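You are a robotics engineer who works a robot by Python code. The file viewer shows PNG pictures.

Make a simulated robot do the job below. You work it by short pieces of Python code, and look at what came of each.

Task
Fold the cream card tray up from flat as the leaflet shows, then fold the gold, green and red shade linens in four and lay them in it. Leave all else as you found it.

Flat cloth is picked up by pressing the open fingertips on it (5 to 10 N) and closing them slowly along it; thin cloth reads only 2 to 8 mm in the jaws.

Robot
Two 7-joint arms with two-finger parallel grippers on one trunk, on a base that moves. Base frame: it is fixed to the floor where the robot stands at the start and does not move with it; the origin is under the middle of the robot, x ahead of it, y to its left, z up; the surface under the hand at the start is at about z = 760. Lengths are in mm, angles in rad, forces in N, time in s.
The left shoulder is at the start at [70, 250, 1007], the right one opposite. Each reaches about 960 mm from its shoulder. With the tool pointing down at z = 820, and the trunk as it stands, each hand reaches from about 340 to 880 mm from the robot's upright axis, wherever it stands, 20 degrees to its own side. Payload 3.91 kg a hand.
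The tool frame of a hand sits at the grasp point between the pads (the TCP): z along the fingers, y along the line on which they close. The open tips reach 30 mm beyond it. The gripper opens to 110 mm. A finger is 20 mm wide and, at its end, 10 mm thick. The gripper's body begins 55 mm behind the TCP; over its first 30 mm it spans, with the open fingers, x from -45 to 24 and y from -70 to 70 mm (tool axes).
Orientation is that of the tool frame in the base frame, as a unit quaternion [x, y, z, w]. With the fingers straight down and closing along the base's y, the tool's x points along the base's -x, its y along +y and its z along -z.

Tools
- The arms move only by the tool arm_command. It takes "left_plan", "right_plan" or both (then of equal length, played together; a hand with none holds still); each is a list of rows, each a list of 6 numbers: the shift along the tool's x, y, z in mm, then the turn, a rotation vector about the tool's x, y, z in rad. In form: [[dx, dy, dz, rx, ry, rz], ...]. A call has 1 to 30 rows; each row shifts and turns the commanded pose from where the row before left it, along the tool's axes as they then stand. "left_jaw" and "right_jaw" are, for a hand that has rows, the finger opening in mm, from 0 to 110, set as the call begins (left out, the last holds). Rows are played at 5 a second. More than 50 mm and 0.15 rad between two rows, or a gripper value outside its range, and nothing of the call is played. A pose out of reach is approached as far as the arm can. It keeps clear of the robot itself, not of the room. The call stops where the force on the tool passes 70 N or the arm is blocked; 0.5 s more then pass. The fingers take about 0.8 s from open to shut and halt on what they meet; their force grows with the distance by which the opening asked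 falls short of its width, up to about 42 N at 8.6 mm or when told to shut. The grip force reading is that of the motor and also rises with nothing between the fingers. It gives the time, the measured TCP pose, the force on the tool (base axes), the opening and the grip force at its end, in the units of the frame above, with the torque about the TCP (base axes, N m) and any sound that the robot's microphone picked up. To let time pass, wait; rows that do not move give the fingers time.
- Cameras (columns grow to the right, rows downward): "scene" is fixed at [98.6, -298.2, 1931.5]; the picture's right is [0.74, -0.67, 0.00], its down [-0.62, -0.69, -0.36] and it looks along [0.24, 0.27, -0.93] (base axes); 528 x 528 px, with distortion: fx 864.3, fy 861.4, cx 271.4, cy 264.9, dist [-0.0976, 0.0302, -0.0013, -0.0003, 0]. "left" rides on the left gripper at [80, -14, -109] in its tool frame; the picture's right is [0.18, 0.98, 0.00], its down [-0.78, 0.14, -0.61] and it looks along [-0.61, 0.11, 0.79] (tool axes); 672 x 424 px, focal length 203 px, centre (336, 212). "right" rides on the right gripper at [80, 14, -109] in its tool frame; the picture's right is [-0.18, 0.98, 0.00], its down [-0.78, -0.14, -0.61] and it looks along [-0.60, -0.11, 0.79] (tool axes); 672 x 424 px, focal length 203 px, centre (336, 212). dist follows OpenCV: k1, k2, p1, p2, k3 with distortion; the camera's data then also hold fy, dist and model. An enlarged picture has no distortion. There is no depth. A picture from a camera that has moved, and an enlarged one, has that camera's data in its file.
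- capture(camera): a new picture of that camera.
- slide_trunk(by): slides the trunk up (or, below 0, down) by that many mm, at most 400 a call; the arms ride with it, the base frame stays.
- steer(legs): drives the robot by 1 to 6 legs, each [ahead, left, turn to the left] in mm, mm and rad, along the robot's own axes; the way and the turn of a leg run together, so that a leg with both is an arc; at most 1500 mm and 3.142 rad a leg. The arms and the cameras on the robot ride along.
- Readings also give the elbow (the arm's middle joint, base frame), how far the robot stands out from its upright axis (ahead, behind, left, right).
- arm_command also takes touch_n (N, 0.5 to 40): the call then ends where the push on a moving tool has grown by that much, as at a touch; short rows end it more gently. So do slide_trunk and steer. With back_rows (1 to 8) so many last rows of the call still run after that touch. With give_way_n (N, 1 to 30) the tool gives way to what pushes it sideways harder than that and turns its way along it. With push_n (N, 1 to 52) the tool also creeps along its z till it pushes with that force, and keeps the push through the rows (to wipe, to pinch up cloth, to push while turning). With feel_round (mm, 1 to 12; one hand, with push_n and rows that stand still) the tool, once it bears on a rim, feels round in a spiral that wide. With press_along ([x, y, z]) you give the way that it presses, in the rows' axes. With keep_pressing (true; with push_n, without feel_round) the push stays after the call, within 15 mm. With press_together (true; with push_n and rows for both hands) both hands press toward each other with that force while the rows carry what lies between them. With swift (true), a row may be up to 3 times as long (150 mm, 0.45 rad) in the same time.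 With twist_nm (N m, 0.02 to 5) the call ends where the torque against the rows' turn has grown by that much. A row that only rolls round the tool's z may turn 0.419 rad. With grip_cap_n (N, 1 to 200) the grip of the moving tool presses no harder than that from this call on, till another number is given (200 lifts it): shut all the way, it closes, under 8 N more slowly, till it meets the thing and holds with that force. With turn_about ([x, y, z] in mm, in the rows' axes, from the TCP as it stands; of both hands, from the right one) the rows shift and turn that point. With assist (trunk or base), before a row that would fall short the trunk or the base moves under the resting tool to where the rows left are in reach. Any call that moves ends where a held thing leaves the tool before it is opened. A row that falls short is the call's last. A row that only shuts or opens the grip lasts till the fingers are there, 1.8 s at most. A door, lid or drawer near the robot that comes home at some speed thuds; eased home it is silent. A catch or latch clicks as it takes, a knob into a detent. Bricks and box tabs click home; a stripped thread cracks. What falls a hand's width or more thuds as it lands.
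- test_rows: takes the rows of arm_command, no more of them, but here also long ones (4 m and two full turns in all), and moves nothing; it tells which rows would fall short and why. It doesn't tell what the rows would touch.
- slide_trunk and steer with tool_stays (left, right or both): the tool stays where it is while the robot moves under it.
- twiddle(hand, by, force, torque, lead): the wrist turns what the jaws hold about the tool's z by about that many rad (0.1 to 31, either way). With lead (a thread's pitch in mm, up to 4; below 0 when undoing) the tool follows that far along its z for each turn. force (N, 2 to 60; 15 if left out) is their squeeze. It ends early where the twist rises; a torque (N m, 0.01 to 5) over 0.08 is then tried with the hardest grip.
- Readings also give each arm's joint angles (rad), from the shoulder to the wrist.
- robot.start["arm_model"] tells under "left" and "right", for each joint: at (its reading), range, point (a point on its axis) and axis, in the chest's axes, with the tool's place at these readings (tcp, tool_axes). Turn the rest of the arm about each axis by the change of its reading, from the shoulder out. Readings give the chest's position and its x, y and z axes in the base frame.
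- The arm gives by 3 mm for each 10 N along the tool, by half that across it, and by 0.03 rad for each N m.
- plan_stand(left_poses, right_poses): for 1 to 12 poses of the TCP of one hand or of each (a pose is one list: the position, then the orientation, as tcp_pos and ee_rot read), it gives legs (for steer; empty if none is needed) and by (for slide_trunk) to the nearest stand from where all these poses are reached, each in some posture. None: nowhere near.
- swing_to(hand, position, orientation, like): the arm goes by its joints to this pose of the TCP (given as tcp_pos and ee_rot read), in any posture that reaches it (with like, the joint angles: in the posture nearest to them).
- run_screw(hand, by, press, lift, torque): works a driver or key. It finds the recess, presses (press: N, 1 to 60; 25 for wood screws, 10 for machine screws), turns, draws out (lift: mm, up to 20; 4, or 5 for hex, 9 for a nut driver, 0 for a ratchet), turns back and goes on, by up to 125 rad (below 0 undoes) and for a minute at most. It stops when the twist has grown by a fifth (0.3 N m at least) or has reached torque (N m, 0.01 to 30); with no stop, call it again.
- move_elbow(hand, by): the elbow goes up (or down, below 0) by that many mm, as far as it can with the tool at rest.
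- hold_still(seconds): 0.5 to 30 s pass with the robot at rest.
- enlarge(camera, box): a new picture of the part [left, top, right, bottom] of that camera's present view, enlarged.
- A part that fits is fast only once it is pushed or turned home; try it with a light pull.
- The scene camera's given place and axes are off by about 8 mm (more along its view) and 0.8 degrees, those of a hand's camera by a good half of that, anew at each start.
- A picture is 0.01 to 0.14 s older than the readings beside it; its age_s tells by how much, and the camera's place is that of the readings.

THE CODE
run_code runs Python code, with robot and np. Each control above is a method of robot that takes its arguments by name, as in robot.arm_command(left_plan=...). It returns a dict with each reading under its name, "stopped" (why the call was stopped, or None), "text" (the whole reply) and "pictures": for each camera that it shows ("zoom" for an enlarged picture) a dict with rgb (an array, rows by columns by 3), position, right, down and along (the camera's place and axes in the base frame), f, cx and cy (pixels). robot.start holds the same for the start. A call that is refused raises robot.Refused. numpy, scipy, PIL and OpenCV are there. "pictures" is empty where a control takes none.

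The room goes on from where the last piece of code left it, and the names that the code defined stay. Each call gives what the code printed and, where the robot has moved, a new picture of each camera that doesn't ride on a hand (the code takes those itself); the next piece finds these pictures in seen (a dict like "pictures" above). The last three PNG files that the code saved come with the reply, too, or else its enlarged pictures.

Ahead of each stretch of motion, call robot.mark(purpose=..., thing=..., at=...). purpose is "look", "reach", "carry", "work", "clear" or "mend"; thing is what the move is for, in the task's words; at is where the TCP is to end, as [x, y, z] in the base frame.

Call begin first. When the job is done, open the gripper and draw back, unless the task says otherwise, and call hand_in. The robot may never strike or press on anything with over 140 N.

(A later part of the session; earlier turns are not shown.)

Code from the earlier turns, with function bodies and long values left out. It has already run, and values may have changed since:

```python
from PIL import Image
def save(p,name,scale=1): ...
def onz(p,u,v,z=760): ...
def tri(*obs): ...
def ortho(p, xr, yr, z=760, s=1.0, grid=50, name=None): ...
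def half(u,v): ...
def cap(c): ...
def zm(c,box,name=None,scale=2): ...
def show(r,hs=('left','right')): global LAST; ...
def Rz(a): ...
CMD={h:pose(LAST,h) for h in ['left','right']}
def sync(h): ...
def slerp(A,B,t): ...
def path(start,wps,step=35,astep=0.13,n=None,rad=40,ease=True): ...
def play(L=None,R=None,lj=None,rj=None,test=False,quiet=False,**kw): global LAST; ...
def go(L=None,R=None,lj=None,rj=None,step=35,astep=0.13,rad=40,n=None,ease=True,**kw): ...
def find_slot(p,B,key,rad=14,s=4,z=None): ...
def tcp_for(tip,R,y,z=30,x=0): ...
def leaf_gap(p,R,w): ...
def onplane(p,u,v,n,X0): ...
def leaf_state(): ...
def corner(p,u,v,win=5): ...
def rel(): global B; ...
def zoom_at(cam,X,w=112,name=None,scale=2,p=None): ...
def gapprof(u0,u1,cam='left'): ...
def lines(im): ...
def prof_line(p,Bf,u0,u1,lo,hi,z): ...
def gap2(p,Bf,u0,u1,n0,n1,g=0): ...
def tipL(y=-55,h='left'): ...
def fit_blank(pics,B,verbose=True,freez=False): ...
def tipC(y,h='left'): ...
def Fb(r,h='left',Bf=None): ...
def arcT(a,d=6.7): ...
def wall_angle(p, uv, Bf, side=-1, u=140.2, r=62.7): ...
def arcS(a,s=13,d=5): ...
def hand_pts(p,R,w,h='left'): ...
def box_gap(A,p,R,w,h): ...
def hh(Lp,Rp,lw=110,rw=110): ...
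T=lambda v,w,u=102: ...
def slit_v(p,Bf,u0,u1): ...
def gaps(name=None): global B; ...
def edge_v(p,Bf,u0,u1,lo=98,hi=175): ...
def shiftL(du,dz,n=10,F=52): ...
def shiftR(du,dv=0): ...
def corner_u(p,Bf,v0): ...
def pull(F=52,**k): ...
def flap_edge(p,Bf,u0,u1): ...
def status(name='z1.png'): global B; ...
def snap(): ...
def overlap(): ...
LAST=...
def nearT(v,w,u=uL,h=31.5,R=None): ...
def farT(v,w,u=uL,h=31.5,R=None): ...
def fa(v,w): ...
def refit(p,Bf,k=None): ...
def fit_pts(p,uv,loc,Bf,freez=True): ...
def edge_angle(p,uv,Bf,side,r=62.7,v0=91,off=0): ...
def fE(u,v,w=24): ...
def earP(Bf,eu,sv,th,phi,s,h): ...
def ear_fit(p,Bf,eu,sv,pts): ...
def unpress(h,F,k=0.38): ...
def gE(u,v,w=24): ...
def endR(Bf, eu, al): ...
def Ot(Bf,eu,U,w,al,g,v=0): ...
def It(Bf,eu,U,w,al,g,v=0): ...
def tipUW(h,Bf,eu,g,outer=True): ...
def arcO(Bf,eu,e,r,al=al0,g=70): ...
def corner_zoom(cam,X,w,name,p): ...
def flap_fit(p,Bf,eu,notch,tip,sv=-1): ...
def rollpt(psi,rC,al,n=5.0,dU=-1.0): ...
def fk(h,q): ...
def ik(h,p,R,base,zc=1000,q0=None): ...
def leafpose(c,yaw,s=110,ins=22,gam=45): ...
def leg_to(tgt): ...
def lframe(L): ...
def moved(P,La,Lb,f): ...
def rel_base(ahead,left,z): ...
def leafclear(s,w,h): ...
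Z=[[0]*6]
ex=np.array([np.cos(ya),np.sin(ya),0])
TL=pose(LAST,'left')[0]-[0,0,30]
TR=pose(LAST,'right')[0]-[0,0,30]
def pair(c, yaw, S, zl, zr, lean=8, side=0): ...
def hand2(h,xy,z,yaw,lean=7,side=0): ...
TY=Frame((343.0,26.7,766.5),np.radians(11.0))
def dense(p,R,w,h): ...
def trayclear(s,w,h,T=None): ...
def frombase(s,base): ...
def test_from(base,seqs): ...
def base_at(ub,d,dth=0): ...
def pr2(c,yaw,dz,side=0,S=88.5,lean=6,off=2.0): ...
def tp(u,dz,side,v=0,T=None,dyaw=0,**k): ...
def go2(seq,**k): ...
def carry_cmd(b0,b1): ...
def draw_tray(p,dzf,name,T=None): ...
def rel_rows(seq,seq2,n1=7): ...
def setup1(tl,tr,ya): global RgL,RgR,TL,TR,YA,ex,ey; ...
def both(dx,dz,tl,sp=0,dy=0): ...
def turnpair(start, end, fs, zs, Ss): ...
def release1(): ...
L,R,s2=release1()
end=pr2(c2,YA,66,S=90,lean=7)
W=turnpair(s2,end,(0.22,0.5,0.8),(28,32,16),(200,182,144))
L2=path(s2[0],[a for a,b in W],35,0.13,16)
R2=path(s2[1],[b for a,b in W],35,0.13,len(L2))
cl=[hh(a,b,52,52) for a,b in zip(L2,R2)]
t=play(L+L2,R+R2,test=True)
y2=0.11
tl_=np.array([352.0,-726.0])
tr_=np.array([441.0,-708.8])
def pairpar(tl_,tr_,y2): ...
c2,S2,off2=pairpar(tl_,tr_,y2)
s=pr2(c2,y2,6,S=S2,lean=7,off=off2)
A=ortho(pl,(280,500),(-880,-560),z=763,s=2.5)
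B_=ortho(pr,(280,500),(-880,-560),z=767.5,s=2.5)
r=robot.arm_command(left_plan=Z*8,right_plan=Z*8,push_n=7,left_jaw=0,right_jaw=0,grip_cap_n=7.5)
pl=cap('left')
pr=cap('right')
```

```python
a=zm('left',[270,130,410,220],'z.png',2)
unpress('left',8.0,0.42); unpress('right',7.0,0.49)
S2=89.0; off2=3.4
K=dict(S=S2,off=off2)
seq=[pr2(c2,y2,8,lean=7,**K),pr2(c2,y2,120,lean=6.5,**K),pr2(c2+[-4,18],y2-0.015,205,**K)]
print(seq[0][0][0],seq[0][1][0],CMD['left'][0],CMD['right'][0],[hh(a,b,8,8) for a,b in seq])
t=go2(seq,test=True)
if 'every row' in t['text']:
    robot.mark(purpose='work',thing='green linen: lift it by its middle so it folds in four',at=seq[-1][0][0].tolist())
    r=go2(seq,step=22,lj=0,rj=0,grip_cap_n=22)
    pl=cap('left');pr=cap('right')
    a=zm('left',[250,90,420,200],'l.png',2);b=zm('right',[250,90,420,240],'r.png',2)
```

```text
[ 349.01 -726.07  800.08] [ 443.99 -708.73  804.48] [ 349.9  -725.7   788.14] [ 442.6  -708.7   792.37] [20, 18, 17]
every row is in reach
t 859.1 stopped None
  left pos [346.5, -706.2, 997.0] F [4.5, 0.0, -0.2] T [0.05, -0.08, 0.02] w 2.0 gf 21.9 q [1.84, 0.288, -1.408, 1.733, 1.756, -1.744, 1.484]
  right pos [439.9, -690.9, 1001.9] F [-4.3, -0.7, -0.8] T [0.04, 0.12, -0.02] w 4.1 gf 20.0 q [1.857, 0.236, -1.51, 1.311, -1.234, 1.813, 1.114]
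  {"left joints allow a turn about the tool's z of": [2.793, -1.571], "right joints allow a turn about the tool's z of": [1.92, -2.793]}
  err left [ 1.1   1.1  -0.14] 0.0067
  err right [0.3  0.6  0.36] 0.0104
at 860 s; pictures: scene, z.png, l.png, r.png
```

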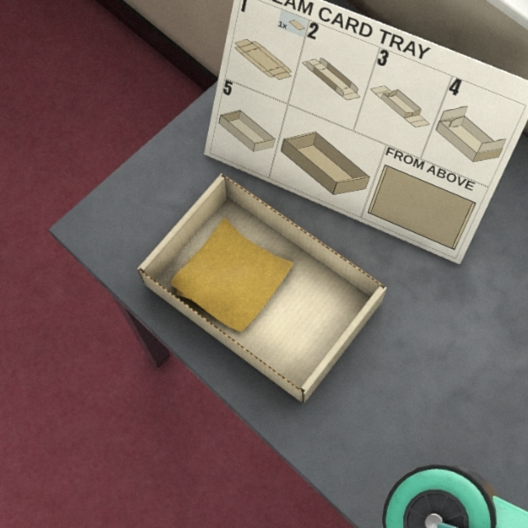

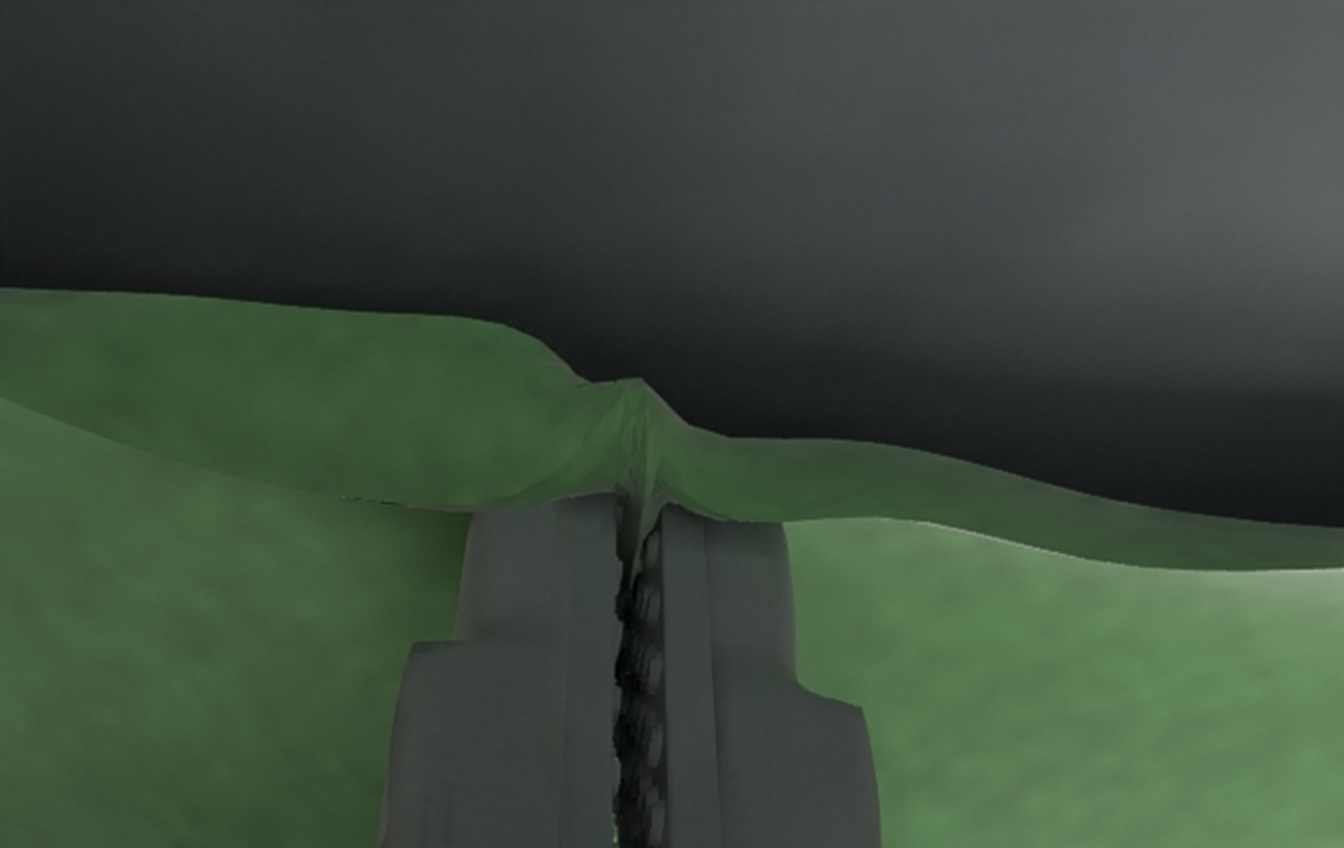

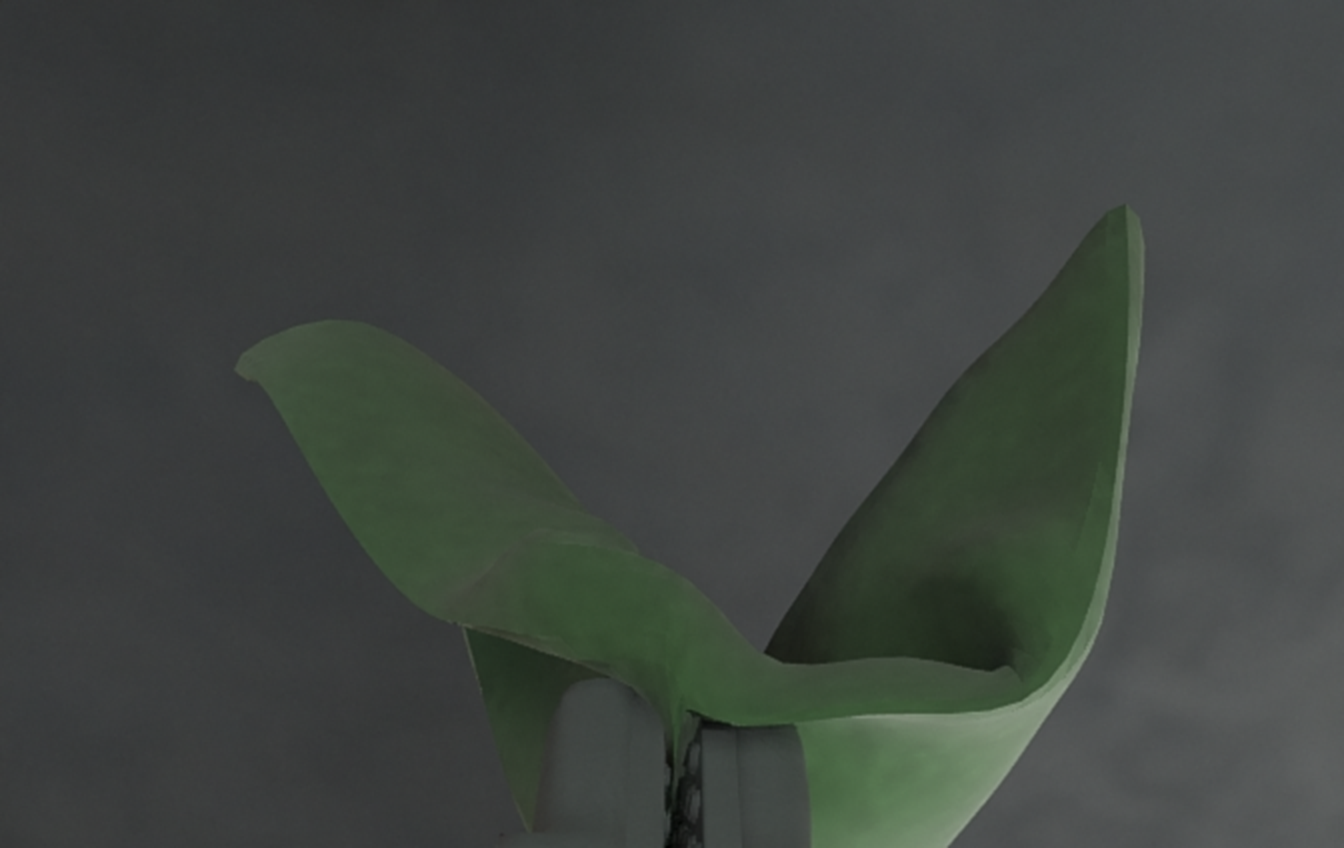

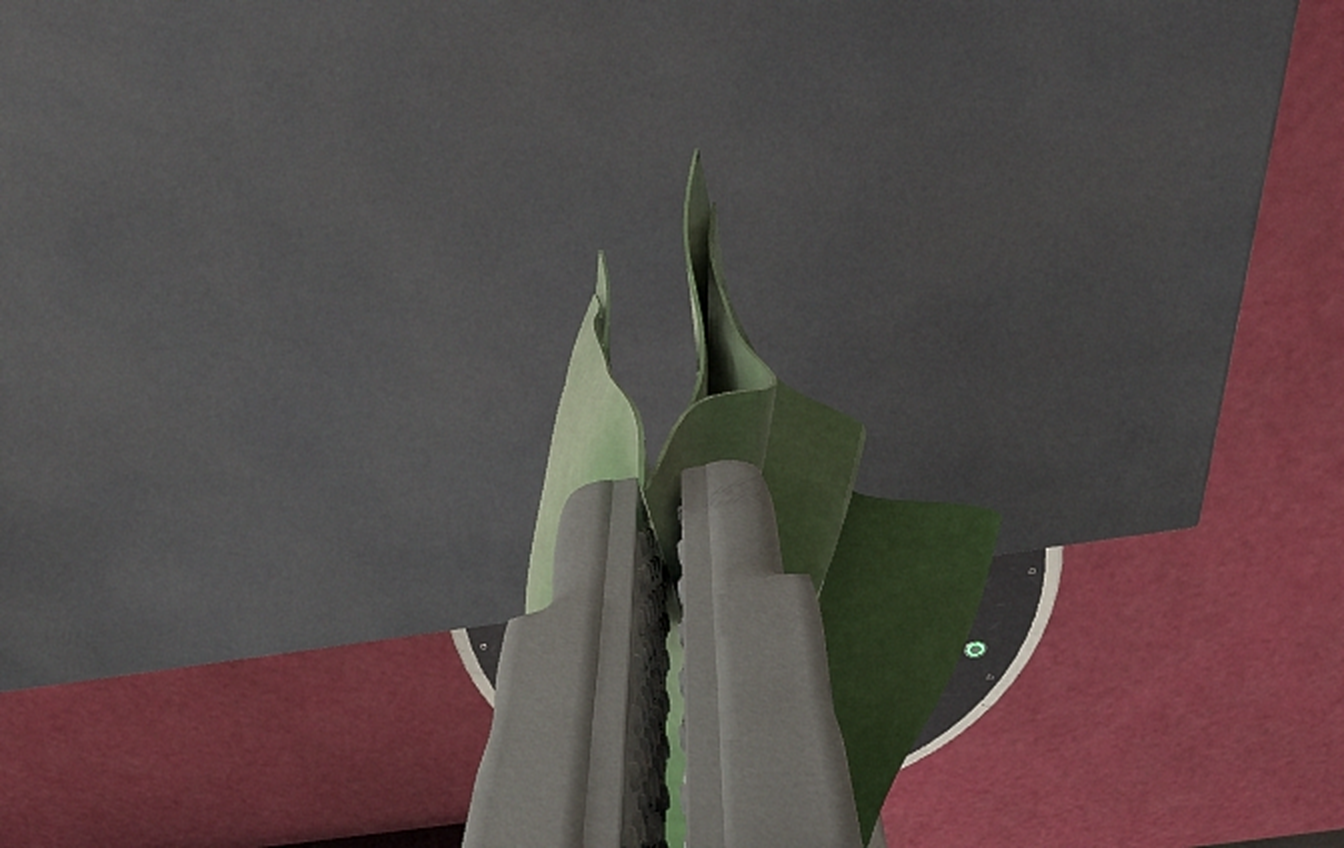

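```python
save(pl,'l.png',2);save(pr,'r.png',2)
tipl=CMD['left'][0]+CMD['left'][1]@[0,0,30]; tipr=CMD['right'][0]+CMD['right'][1]@[0,0,30]
def h2(p,u,v): return (p,(u-0.5)/2,(v-0.5)/2)
print(a['rgb'].shape,b['rgb'].shape)
X=tri(h2(a,236,370),h2(b,998,512)); print(X, np.array(X[0] if isinstance(X,tuple) else X)-tipl)
for nm,uv in(('A',(236,370)),('B',(1127,207))):
    print(nm,[np.round(onz(a,*half(*uv),tipl[2]-d)-tipl) for d in(50,70,90,108)])
```

```text
(424, 672, 3) (424, 672, 3)
(array([ 364.36, -767.02,  875.52]), [3.0, 3.0]) [ 15.83 -60.01 -91.78]
A [array([ -5., -55., -50.]), array([  5., -59., -70.]), array([ 16., -63., -90.]), array([  25.,  -66., -108.])]
B [array([-50.,  37., -50.]), array([-45.,  44., -70.]), array([-40.,  50., -90.]), array([ -35.,   56., -108.])]
at 860 s; pictures: l.png, r.png
```

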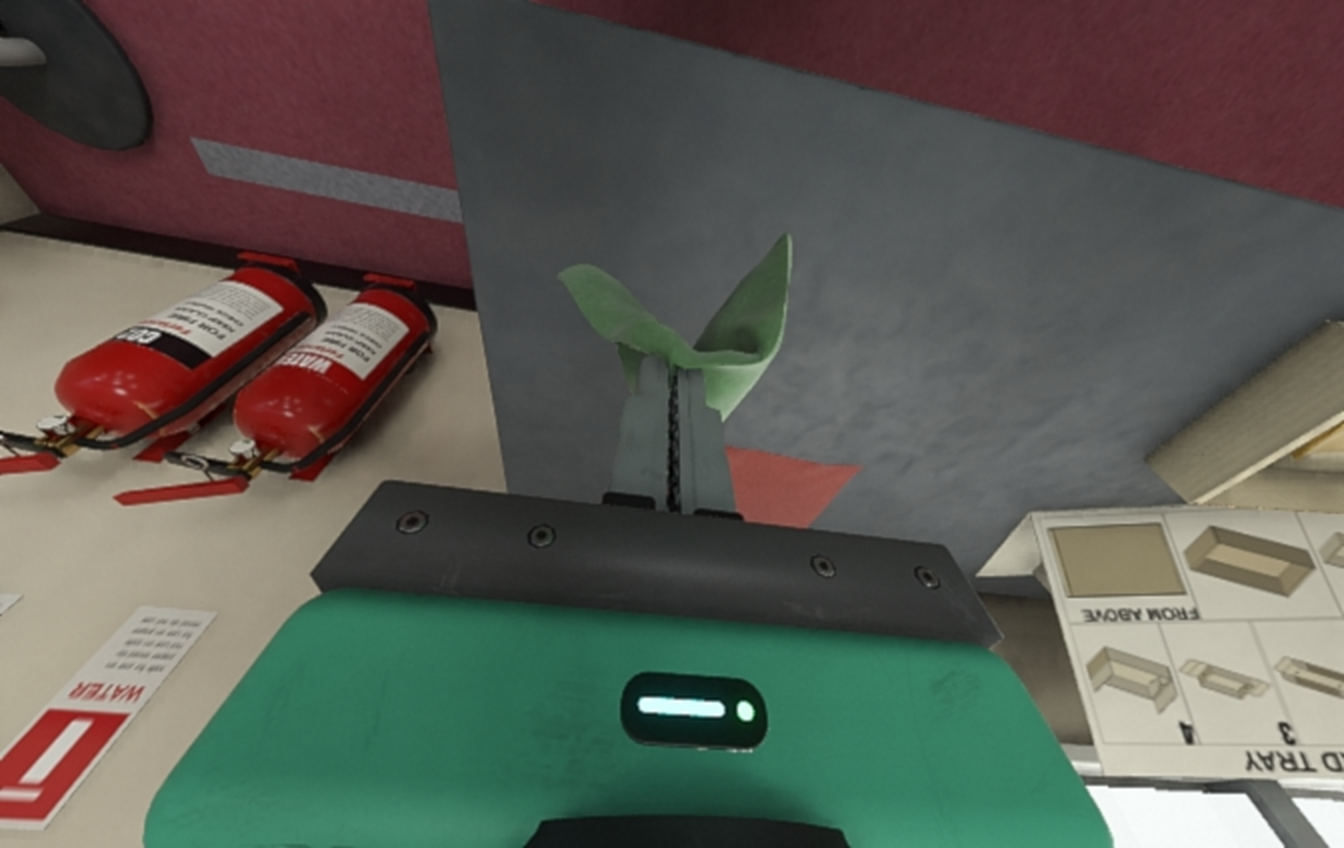

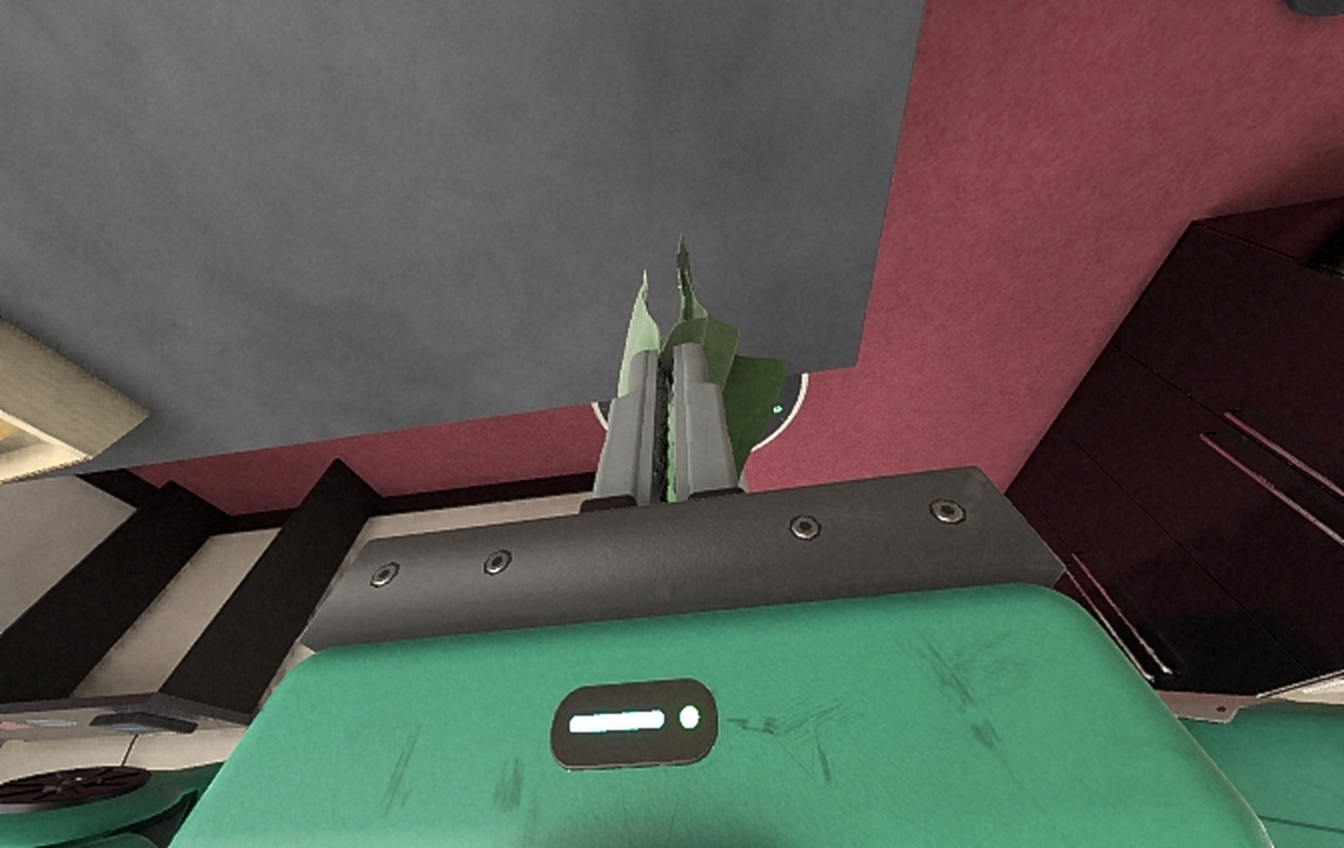

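```python
K=dict(S=87.5,off=3.4,v=3)
layG=[(-215,135,5),(-140,88,20),(-88,66,28),(-38,40,34),(-10,24,35),(14,26,28),(22,50,25),(20,120,12)]
for x in layG:
    a_,b_=tp(*x,**K); print(x,trayclear(a_,18,'left'),trayclear(b_,18,'right'),hh(a_,b_,18,18),leafclear(b_,18,'right'))
for ub in(-120,-90,-60,-30):
    b=base_at(ub,560); print(ub,np.round(b,2),test_from(b,[tp(*x,**K) for x in layG])[:400])
zc=LAST['chest position'][2]
for ub in(-90,-60):
    b=base_at(ub,560); q={h:None for h in('left','right')}
    for x in layG:
        S_=dict(zip(('left','right'),tp(*x,**K))); o_=[]
        for h in q:
            q[h],e=ik(h,*S_[h],b,zc,q[h]); P=np.array(fk(h,q[h])[2])@Rz(b[2]).T+[b[0],b[1],zc]
            o_.append((h[0],e,q[h][[1,3,5]].tolist(),np.round(TY.inv(P[3])).tolist()))
        print(ub,x,o_)
```

```text
(-215, 135, 5) [311, 87, 95, 149] [305, 83, 151, 89] 15 168
(-140, 88, 20) [198, 17, 41, 121] [192, 21, 127, 36] 15 122
(-88, 66, 28) [129, 28, 37, 104] [123, 35, 110, 31] 15 96
(-38, 40, 34) [61, 78, 15, 94] [55, 85, 100, 9] 15 68
(-10, 24, 35) [27, 106, 12, 94] [21, 113, 100, 7] 15 55
(14, 26, 28) [20, 129, 15, 94] [14, 136, 100, 9] 15 57
(22, 50, 25) [33, 137, 32, 100] [30, 144, 106, 29] 15 70
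(20, 120, 12) [112, 145, 62, 130] [106, 152, 136, 59] 15 115
-120 [-183.81 -197.95    0.19] right hand would fall short: row 5, 6 (row 5: joint 2, 6 at its end (1 is at the shoulder); short by 6.0 mm and 0.0 rad; the last pose is in reach with the trunk moved by 150.0 mm; with assist the robot looks for a place from which the rows are in reach)
-90 [-189.54 -168.5     0.19] every row is in reach
-60 [-195.26 -139.05    0.19] every row is in reach
-30 [-200.99 -109.6     0.19] every row is in reach
-90 (-215, 135, 5) [('l', 0.0, [0.07, 1.58, -1.58], [168.0, -99.0, 307.0]), ('r', 0.0, [0.46, 1.49, 1.78], [-499.0, -135.0, 318.0])]
-90 (-140, 88, 20) [('l', 0.0, [0.39, 1.87, -1.34], [294.0, -116.0, 240.0]), ('r', 0.0, [0.17, 1.33, 1.87], [-388.0, -103.0, 314.0])]
-90 (-88, 66, 28) [('l', 0.0, [0.59, 1.98, -1.2], [366.0, -152.0, 207.0]), ('r', 0.0, [-0.03, 1.15, 1.93], [-308.0, -99.0, 301.0])]
-90 (-38, 40, 34) [('l', 0.0, [0.77, 2.04, -1.08], [425.0, -198.0, 182.0]), ('r', 0.0, [-0.23, 0.92, 1.96], [-230.0, -111.0, 285.0])]
-90 (-10, 24, 35) [('l', 0.0, [0.85, 2.05, -1.04], [448.0, -222.0, 176.0]), ('r', 0.0, [-0.34, 0.78, 1.96], [-189.0, -124.0, 272.0])]
-90 (14, 26, 28) [('l', 0.0, [0.85, 2.05, -1.15], [448.0, -219.0, 192.0]), ('r', 0.0, [-0.33, 0.78, 1.89], [-192.0, -123.0, 273.0])]
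-90 (22, 50, 25) [('l', 0.0, [0.85, 2.06, -1.23], [448.0, -217.0, 208.0]), ('r', 0.0, [-0.32, 0.79, 1.89], [-196.0, -123.0, 285.0])]
-90 (20, 120, 12) [('l', 0.0, [0.72, 2.0, -1.51], [409.0, -181.0, 266.0]), ('r', 0.0, [-0.17, 0.96, 1.82], [-252.0, -112.0, 325.0])]
-60 (-215, 135, 5) [('l', 0.0, [-0.01, 1.5, -1.58], [166.0, -100.0, 311.0]), ('r', 0.0, [0.52, 1.52, 1.79], [-491.0, -145.0, 316.0])]
-60 (-140, 88, 20) [('l', 0.0, [0.32, 1.82, -1.34], [297.0, -108.0, 244.0]), ('r', 0.0, [0.24, 1.39, 1.87], [-386.0, -107.0, 313.0])]
-60 (-88, 66, 28) [('l', 0.0, [0.52, 1.95, -1.2], [372.0, -138.0, 209.0]), ('r', 0.0, [0.05, 1.23, 1.93], [-310.0, -98.0, 301.0])]
-60 (-38, 40, 34) [('l', 0.0, [0.69, 2.02, -1.08], [430.0, -178.0, 181.0]), ('r', 0.0, [-0.14, 1.03, 1.96], [-235.0, -103.0, 287.0])]
-60 (-10, 24, 35) [('l', 0.0, [0.77, 2.04, -1.04], [455.0, -200.0, 173.0]), ('r', 0.0, [-0.24, 0.91, 1.96], [-196.0, -111.0, 274.0])]
-60 (14, 26, 28) [('l', 0.0, [0.78, 2.04, -1.15], [458.0, -199.0, 191.0]), ('r', 0.0, [-0.23, 0.91, 1.89], [-200.0, -110.0, 275.0])]
-60 (22, 50, 25) [('l', 0.0, [0.77, 2.04, -1.23], [455.0, -195.0, 205.0]), ('r', 0.0, [-0.22, 0.92, 1.89], [-203.0, -110.0, 287.0])]
-60 (20, 120, 12) [('l', 0.0, [0.64, 1.98, -1.5], [413.0, -162.0, 268.0]), ('r', 0.0, [-0.08, 1.06, 1.82], [-258.0, -105.0, 323.0])]
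at 860 s; pictures: scene
```

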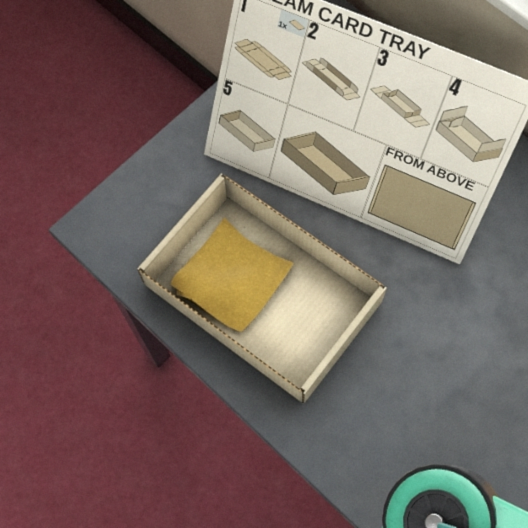

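```python
bt=base_at(-58,556); K=dict(S=87.5,off=3.4)
s=tp(-86,114,20,**K); s=(frombase(s[0],bt),frombase(s[1],bt))
t=go2([s],test=True)
if 'every row' in t['text']:
    robot.mark(purpose='carry',thing='green linen, folded in four, to the tray',at=tp(-86,114,20,**K)[0][0].tolist())
    r=go2([s],step=25,astep=0.09)
    pl=cap('left');pr=cap('right');save(pl,'l.png',2);save(pr,'r.png',2)
```

```text
every row is in reach
t 861.4 stopped None
  left pos [342.5, -709.0, 904.3] F [2.5, -0.2, -0.6] T [0.05, -0.09, 0.06] w 2.0 gf 21.4 q [1.597, 0.45, -1.389, 1.93, 1.578, -1.391, 1.503]
  right pos [435.4, -694.9, 908.3] F [-2.5, -0.6, -0.2] T [0.04, 0.06, -0.04] w 4.1 gf 20.4 q [1.89, 0.112, -1.826, 1.319, -1.258, 1.806, 1.155]
  {"left joints allow a turn about the tool's z of": [2.793, -1.396], "right joints allow a turn about the tool's z of": [1.92, -2.793]}
  err left [ 0.18  0.91 -0.04] 0.0063
  err right [ 0.2   0.46 -0.44] 0.0047
at 861 s; pictures: scene, l.png, r.png
```

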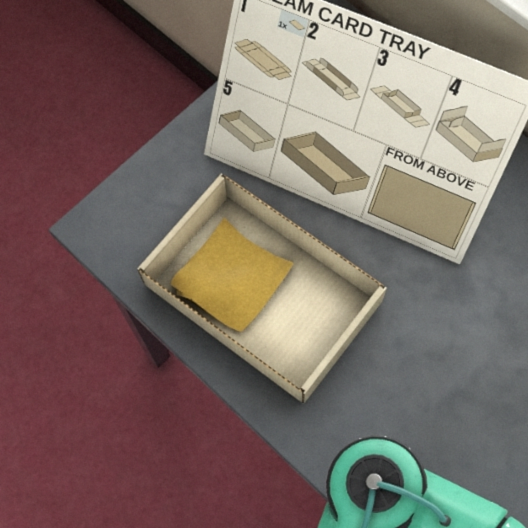

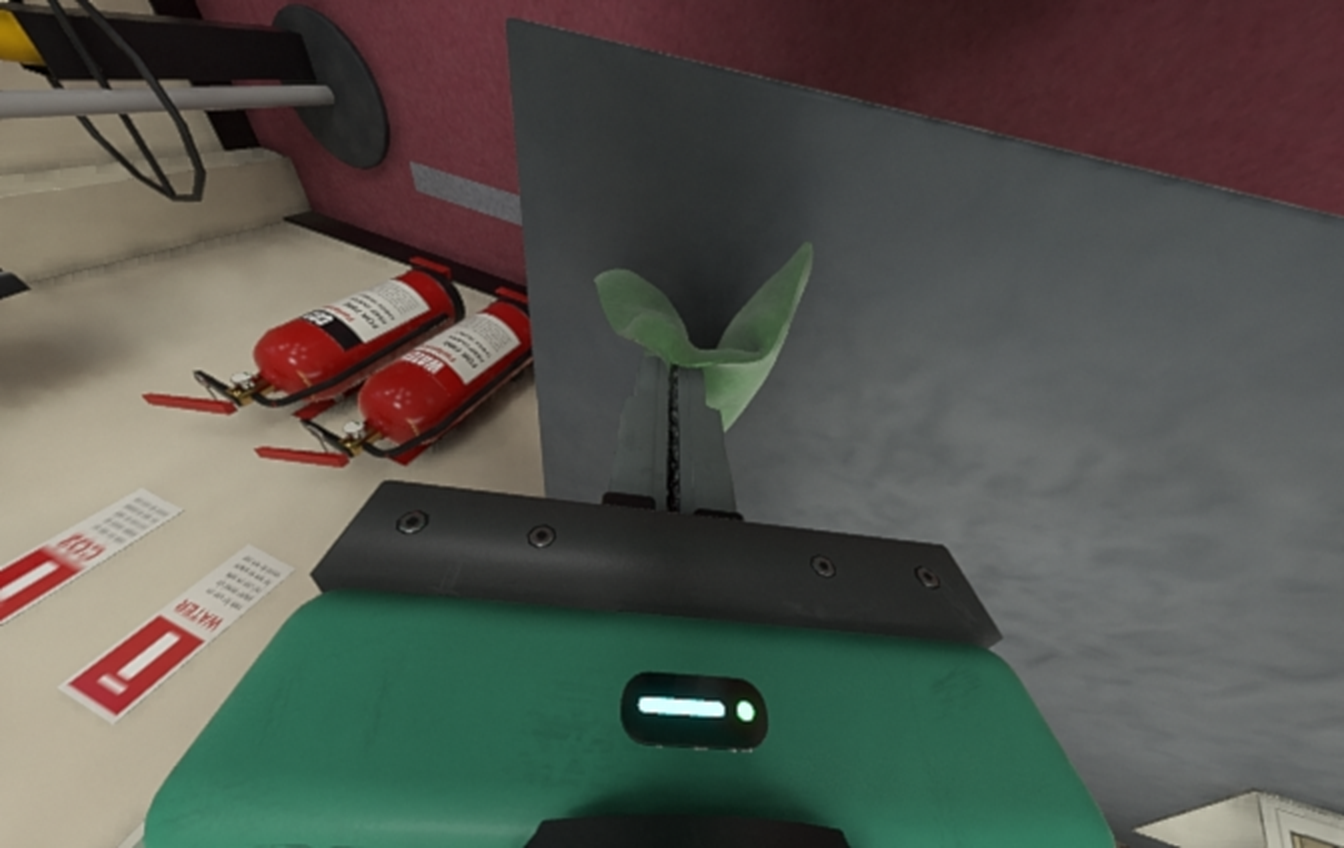

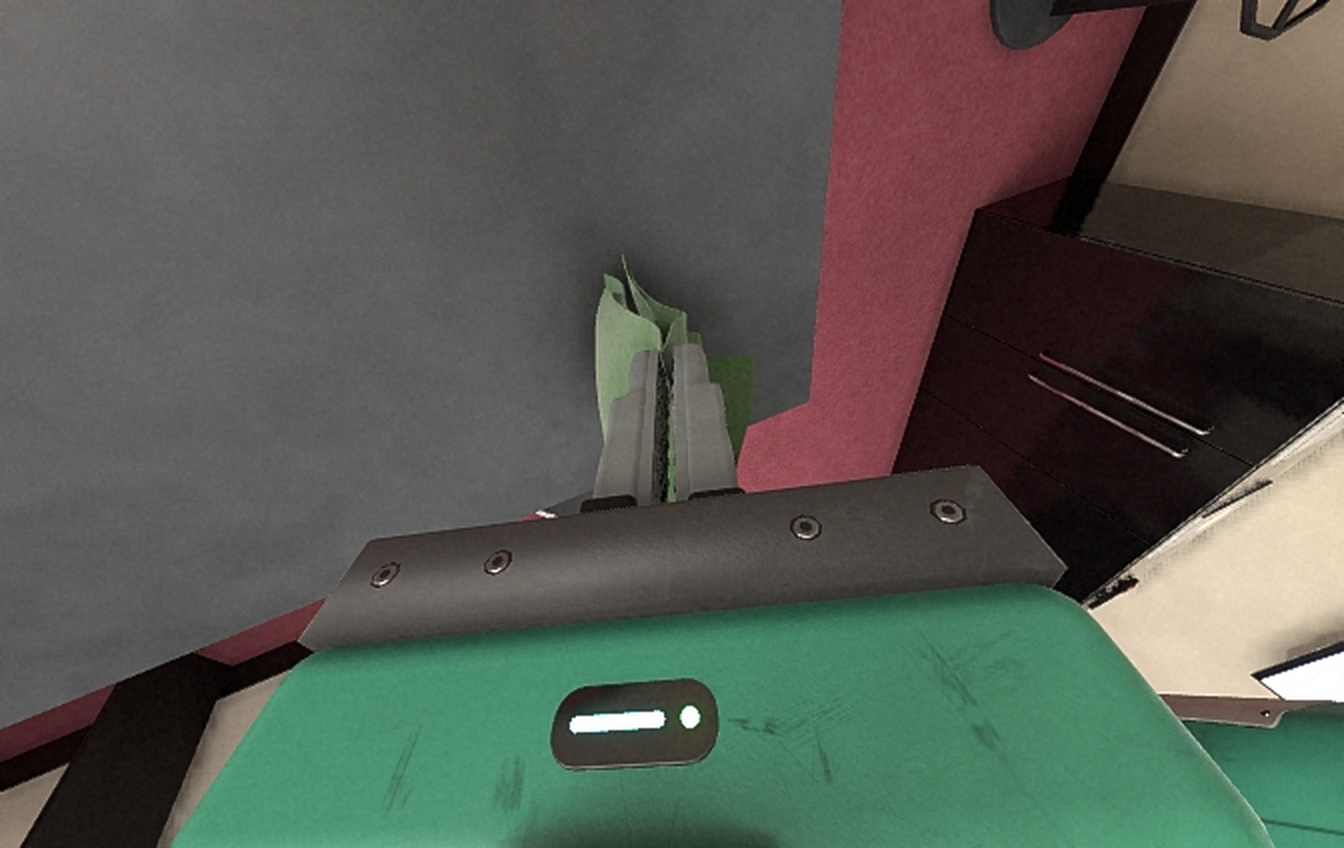

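```python
print(LAST['left_elbow'],LAST['right_elbow'])
leg=leg_to(bt); print(leg)
r=robot.steer(legs=[leg]); show(r); print(r['robot x, y, heading'],bt); sync('left');sync('right')
for h in CMD: print(h,TY.inv(CMD[h][0]+CMD[h][1]@[0,0,30]))
pl=cap('left');pr=cap('right');draw_tray(pl,-4.3,'l.png');draw_tray(pr,0,'r.png')
zm('scene',[150,200,450,500],'s.png',2)
```

```text
[233.0, -292.1, 1020.0] [303.1, -969.9, 1126.8]
[56.851952624626634, 592.7722596856198, 0.10898621771937624]
t 865.2 stopped None
  left pos [314.1, -55.5, 903.9] F [3.1, -0.3, -0.3] T [0.09, -0.01, 0.03] w 2.0 gf 21.4 q [1.597, 0.449, -1.391, 1.93, 1.578, -1.391, 1.503]
  right pos [405.3, -32.1, 908.3] F [-2.2, -1.0, -0.4] T [0.05, 0.11, -0.06] w 4.1 gf 20.4 q [1.888, 0.113, -1.826, 1.319, -1.258, 1.806, 1.155]
[-194.7, -127.9, 0.182] (np.float64(-191.71779226506152), np.float64(-136.32417806932344), np.float64(0.19198621771937624))
left [-85.31 -41.05 109.32]
right [-79.71  46.7  113.74]
at 865 s; pictures: scene, l.png, r.png, s.png
```

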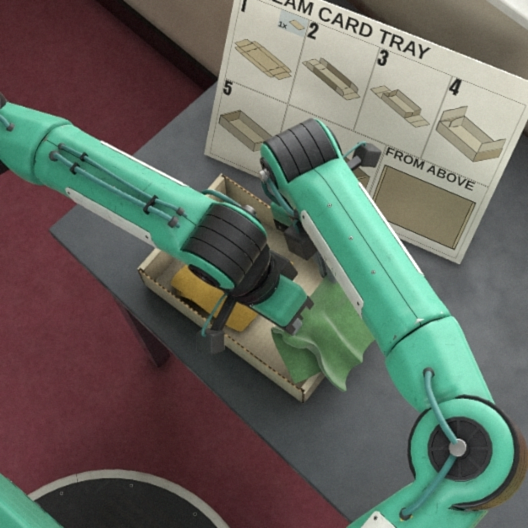

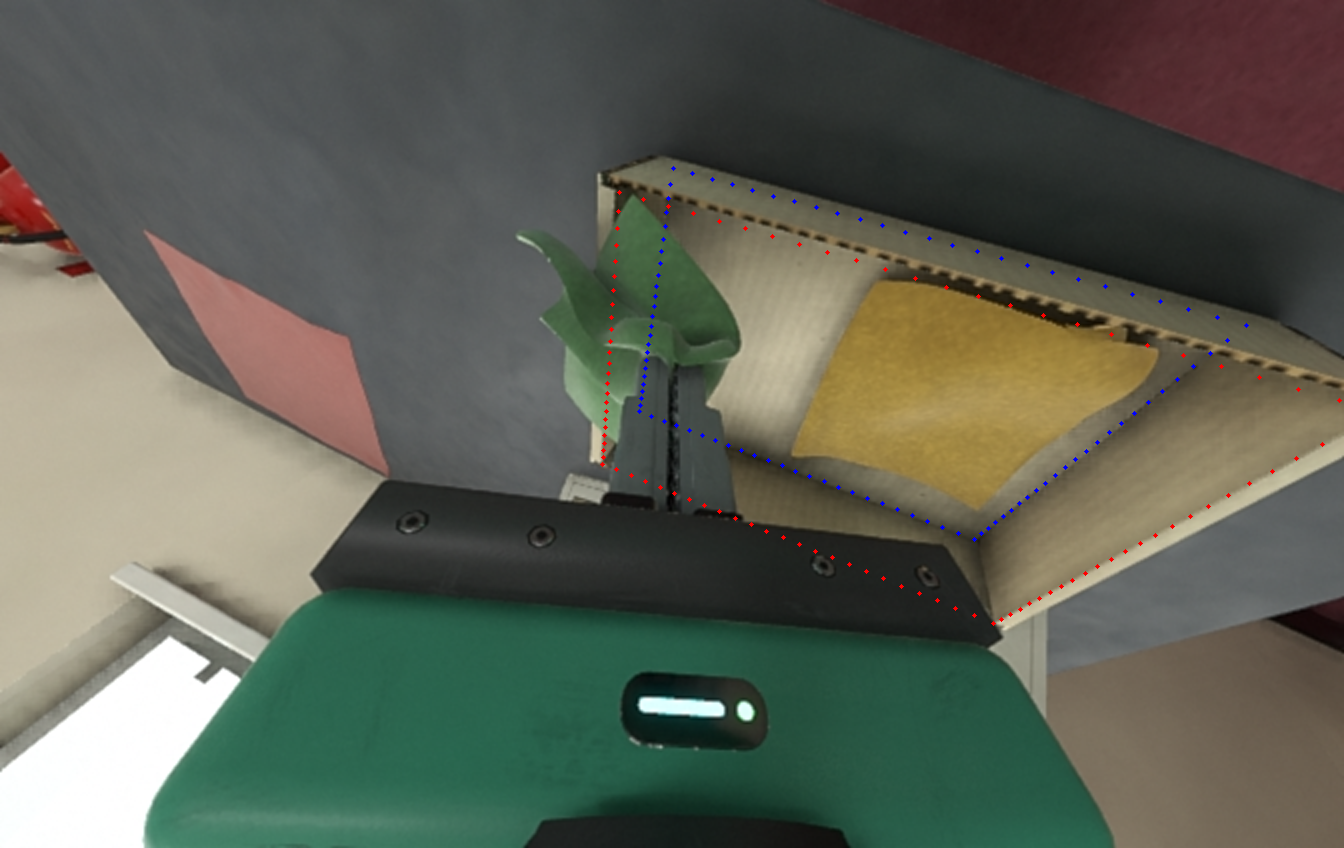

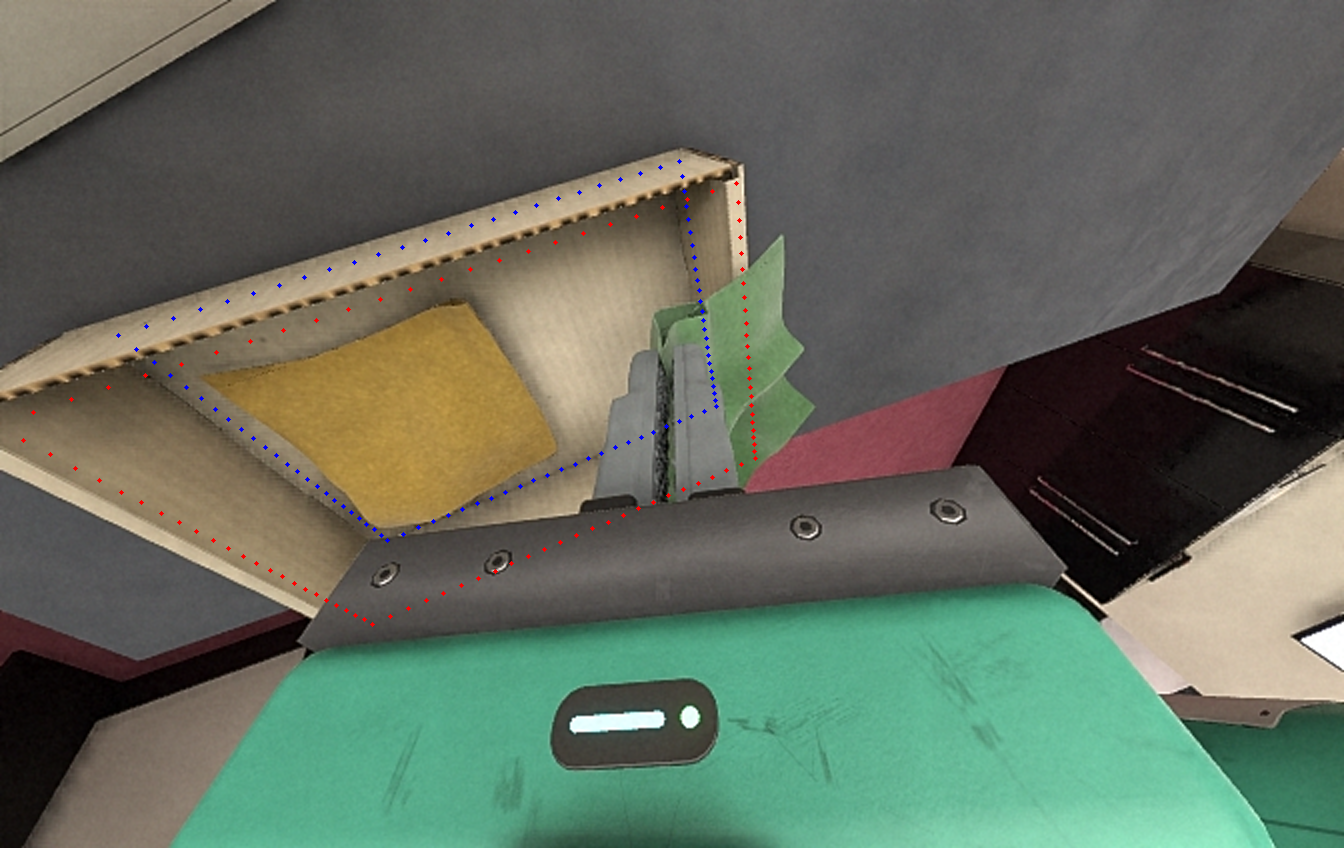

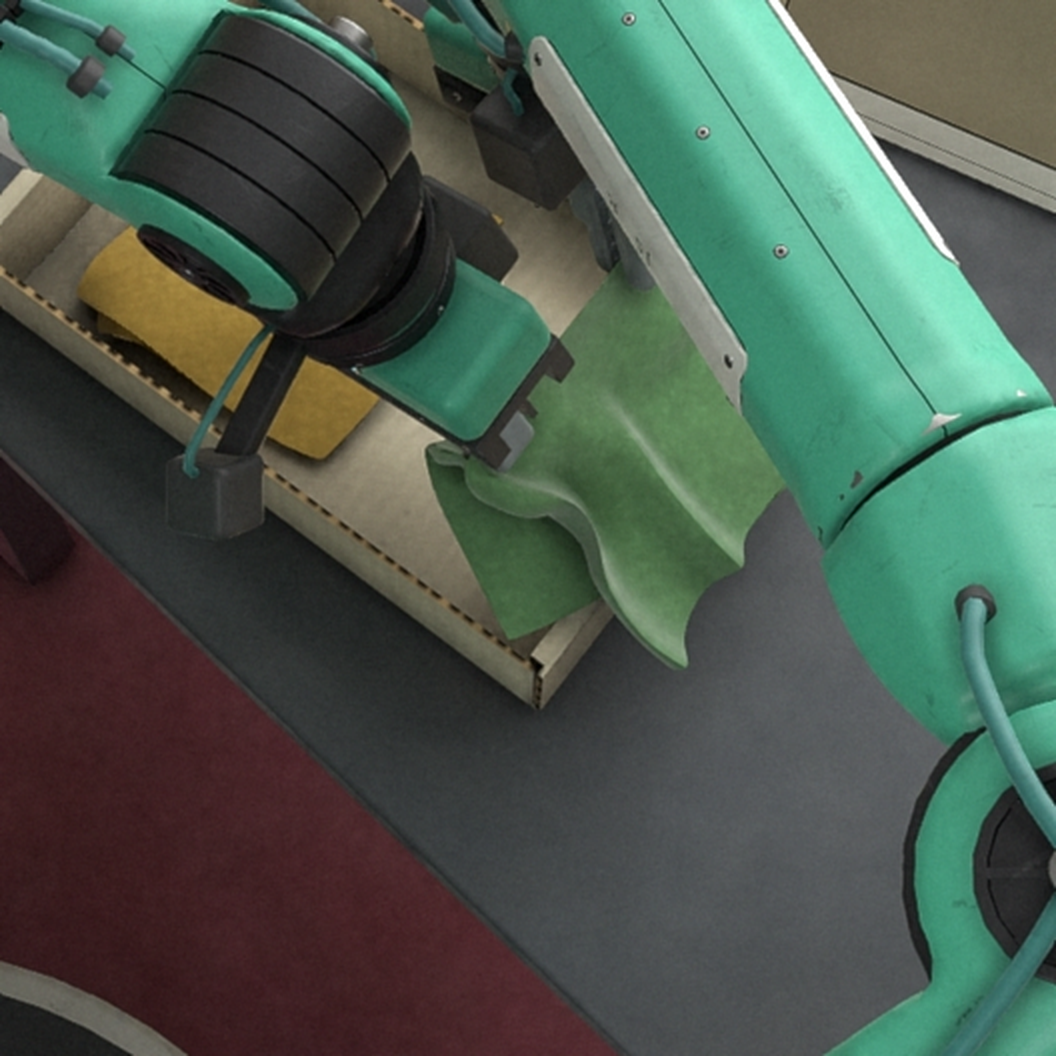

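```python
K=dict(S=87.5,off=3.4,v=1)
seq=[tp(-84,70,32,**K),tp(-74,42,38,**K),tp(-52,26,38,**K)]
for a_,b_ in seq: print(trayclear(a_,18,'left'),trayclear(b_,18,'right'))
t=go2(seq,test=True)
if 'every row' in t['text']:
    robot.mark(purpose='carry',thing='green linen: lay it in the right half of the tray',at=tp(-10,24,35,**K)[0][0].tolist())
    r=go2(seq,step=14,astep=0.07,rad=12)
    pl=cap('left');pr=cap('right');save(pl,'l.png',2);save(pr,'r.png',2)
    zm('scene',[200,250,400,450],'s.png',2)
```

```text
[120, 34, 35, 105] [114, 41, 107, 33]
[82, 43, 12, 96] [76, 50, 98, 10]
[54, 65, 10, 96] [49, 72, 98, 8]
every row is in reach
t 867.4 stopped None
  left pos [304.7, -17.6, 812.0] F [2.3, -0.6, -0.1] T [0.08, -0.07, 0.07] w 2.0 gf 21.2 q [1.295, 0.684, -1.37, 2.058, 1.422, -1.021, 1.382]
  right pos [395.1, 6.4, 816.2] F [-1.3, -0.8, -0.1] T [0.02, 0.1, -0.08] w 4.1 gf 20.2 q [1.794, -0.159, -2.054, 1.114, -1.297, 1.873, 1.171]
  {"left joints allow a turn about the tool's z of": [2.793, -1.571], "right joints allow a turn about the tool's z of": [1.92, -2.793]}
  err left [-0.32  0.81  0.19] 0.0037
  err right [-0.67  0.24 -0.01] 0.0039
at 867 s; pictures: scene, l.png, r.png, s.png
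```

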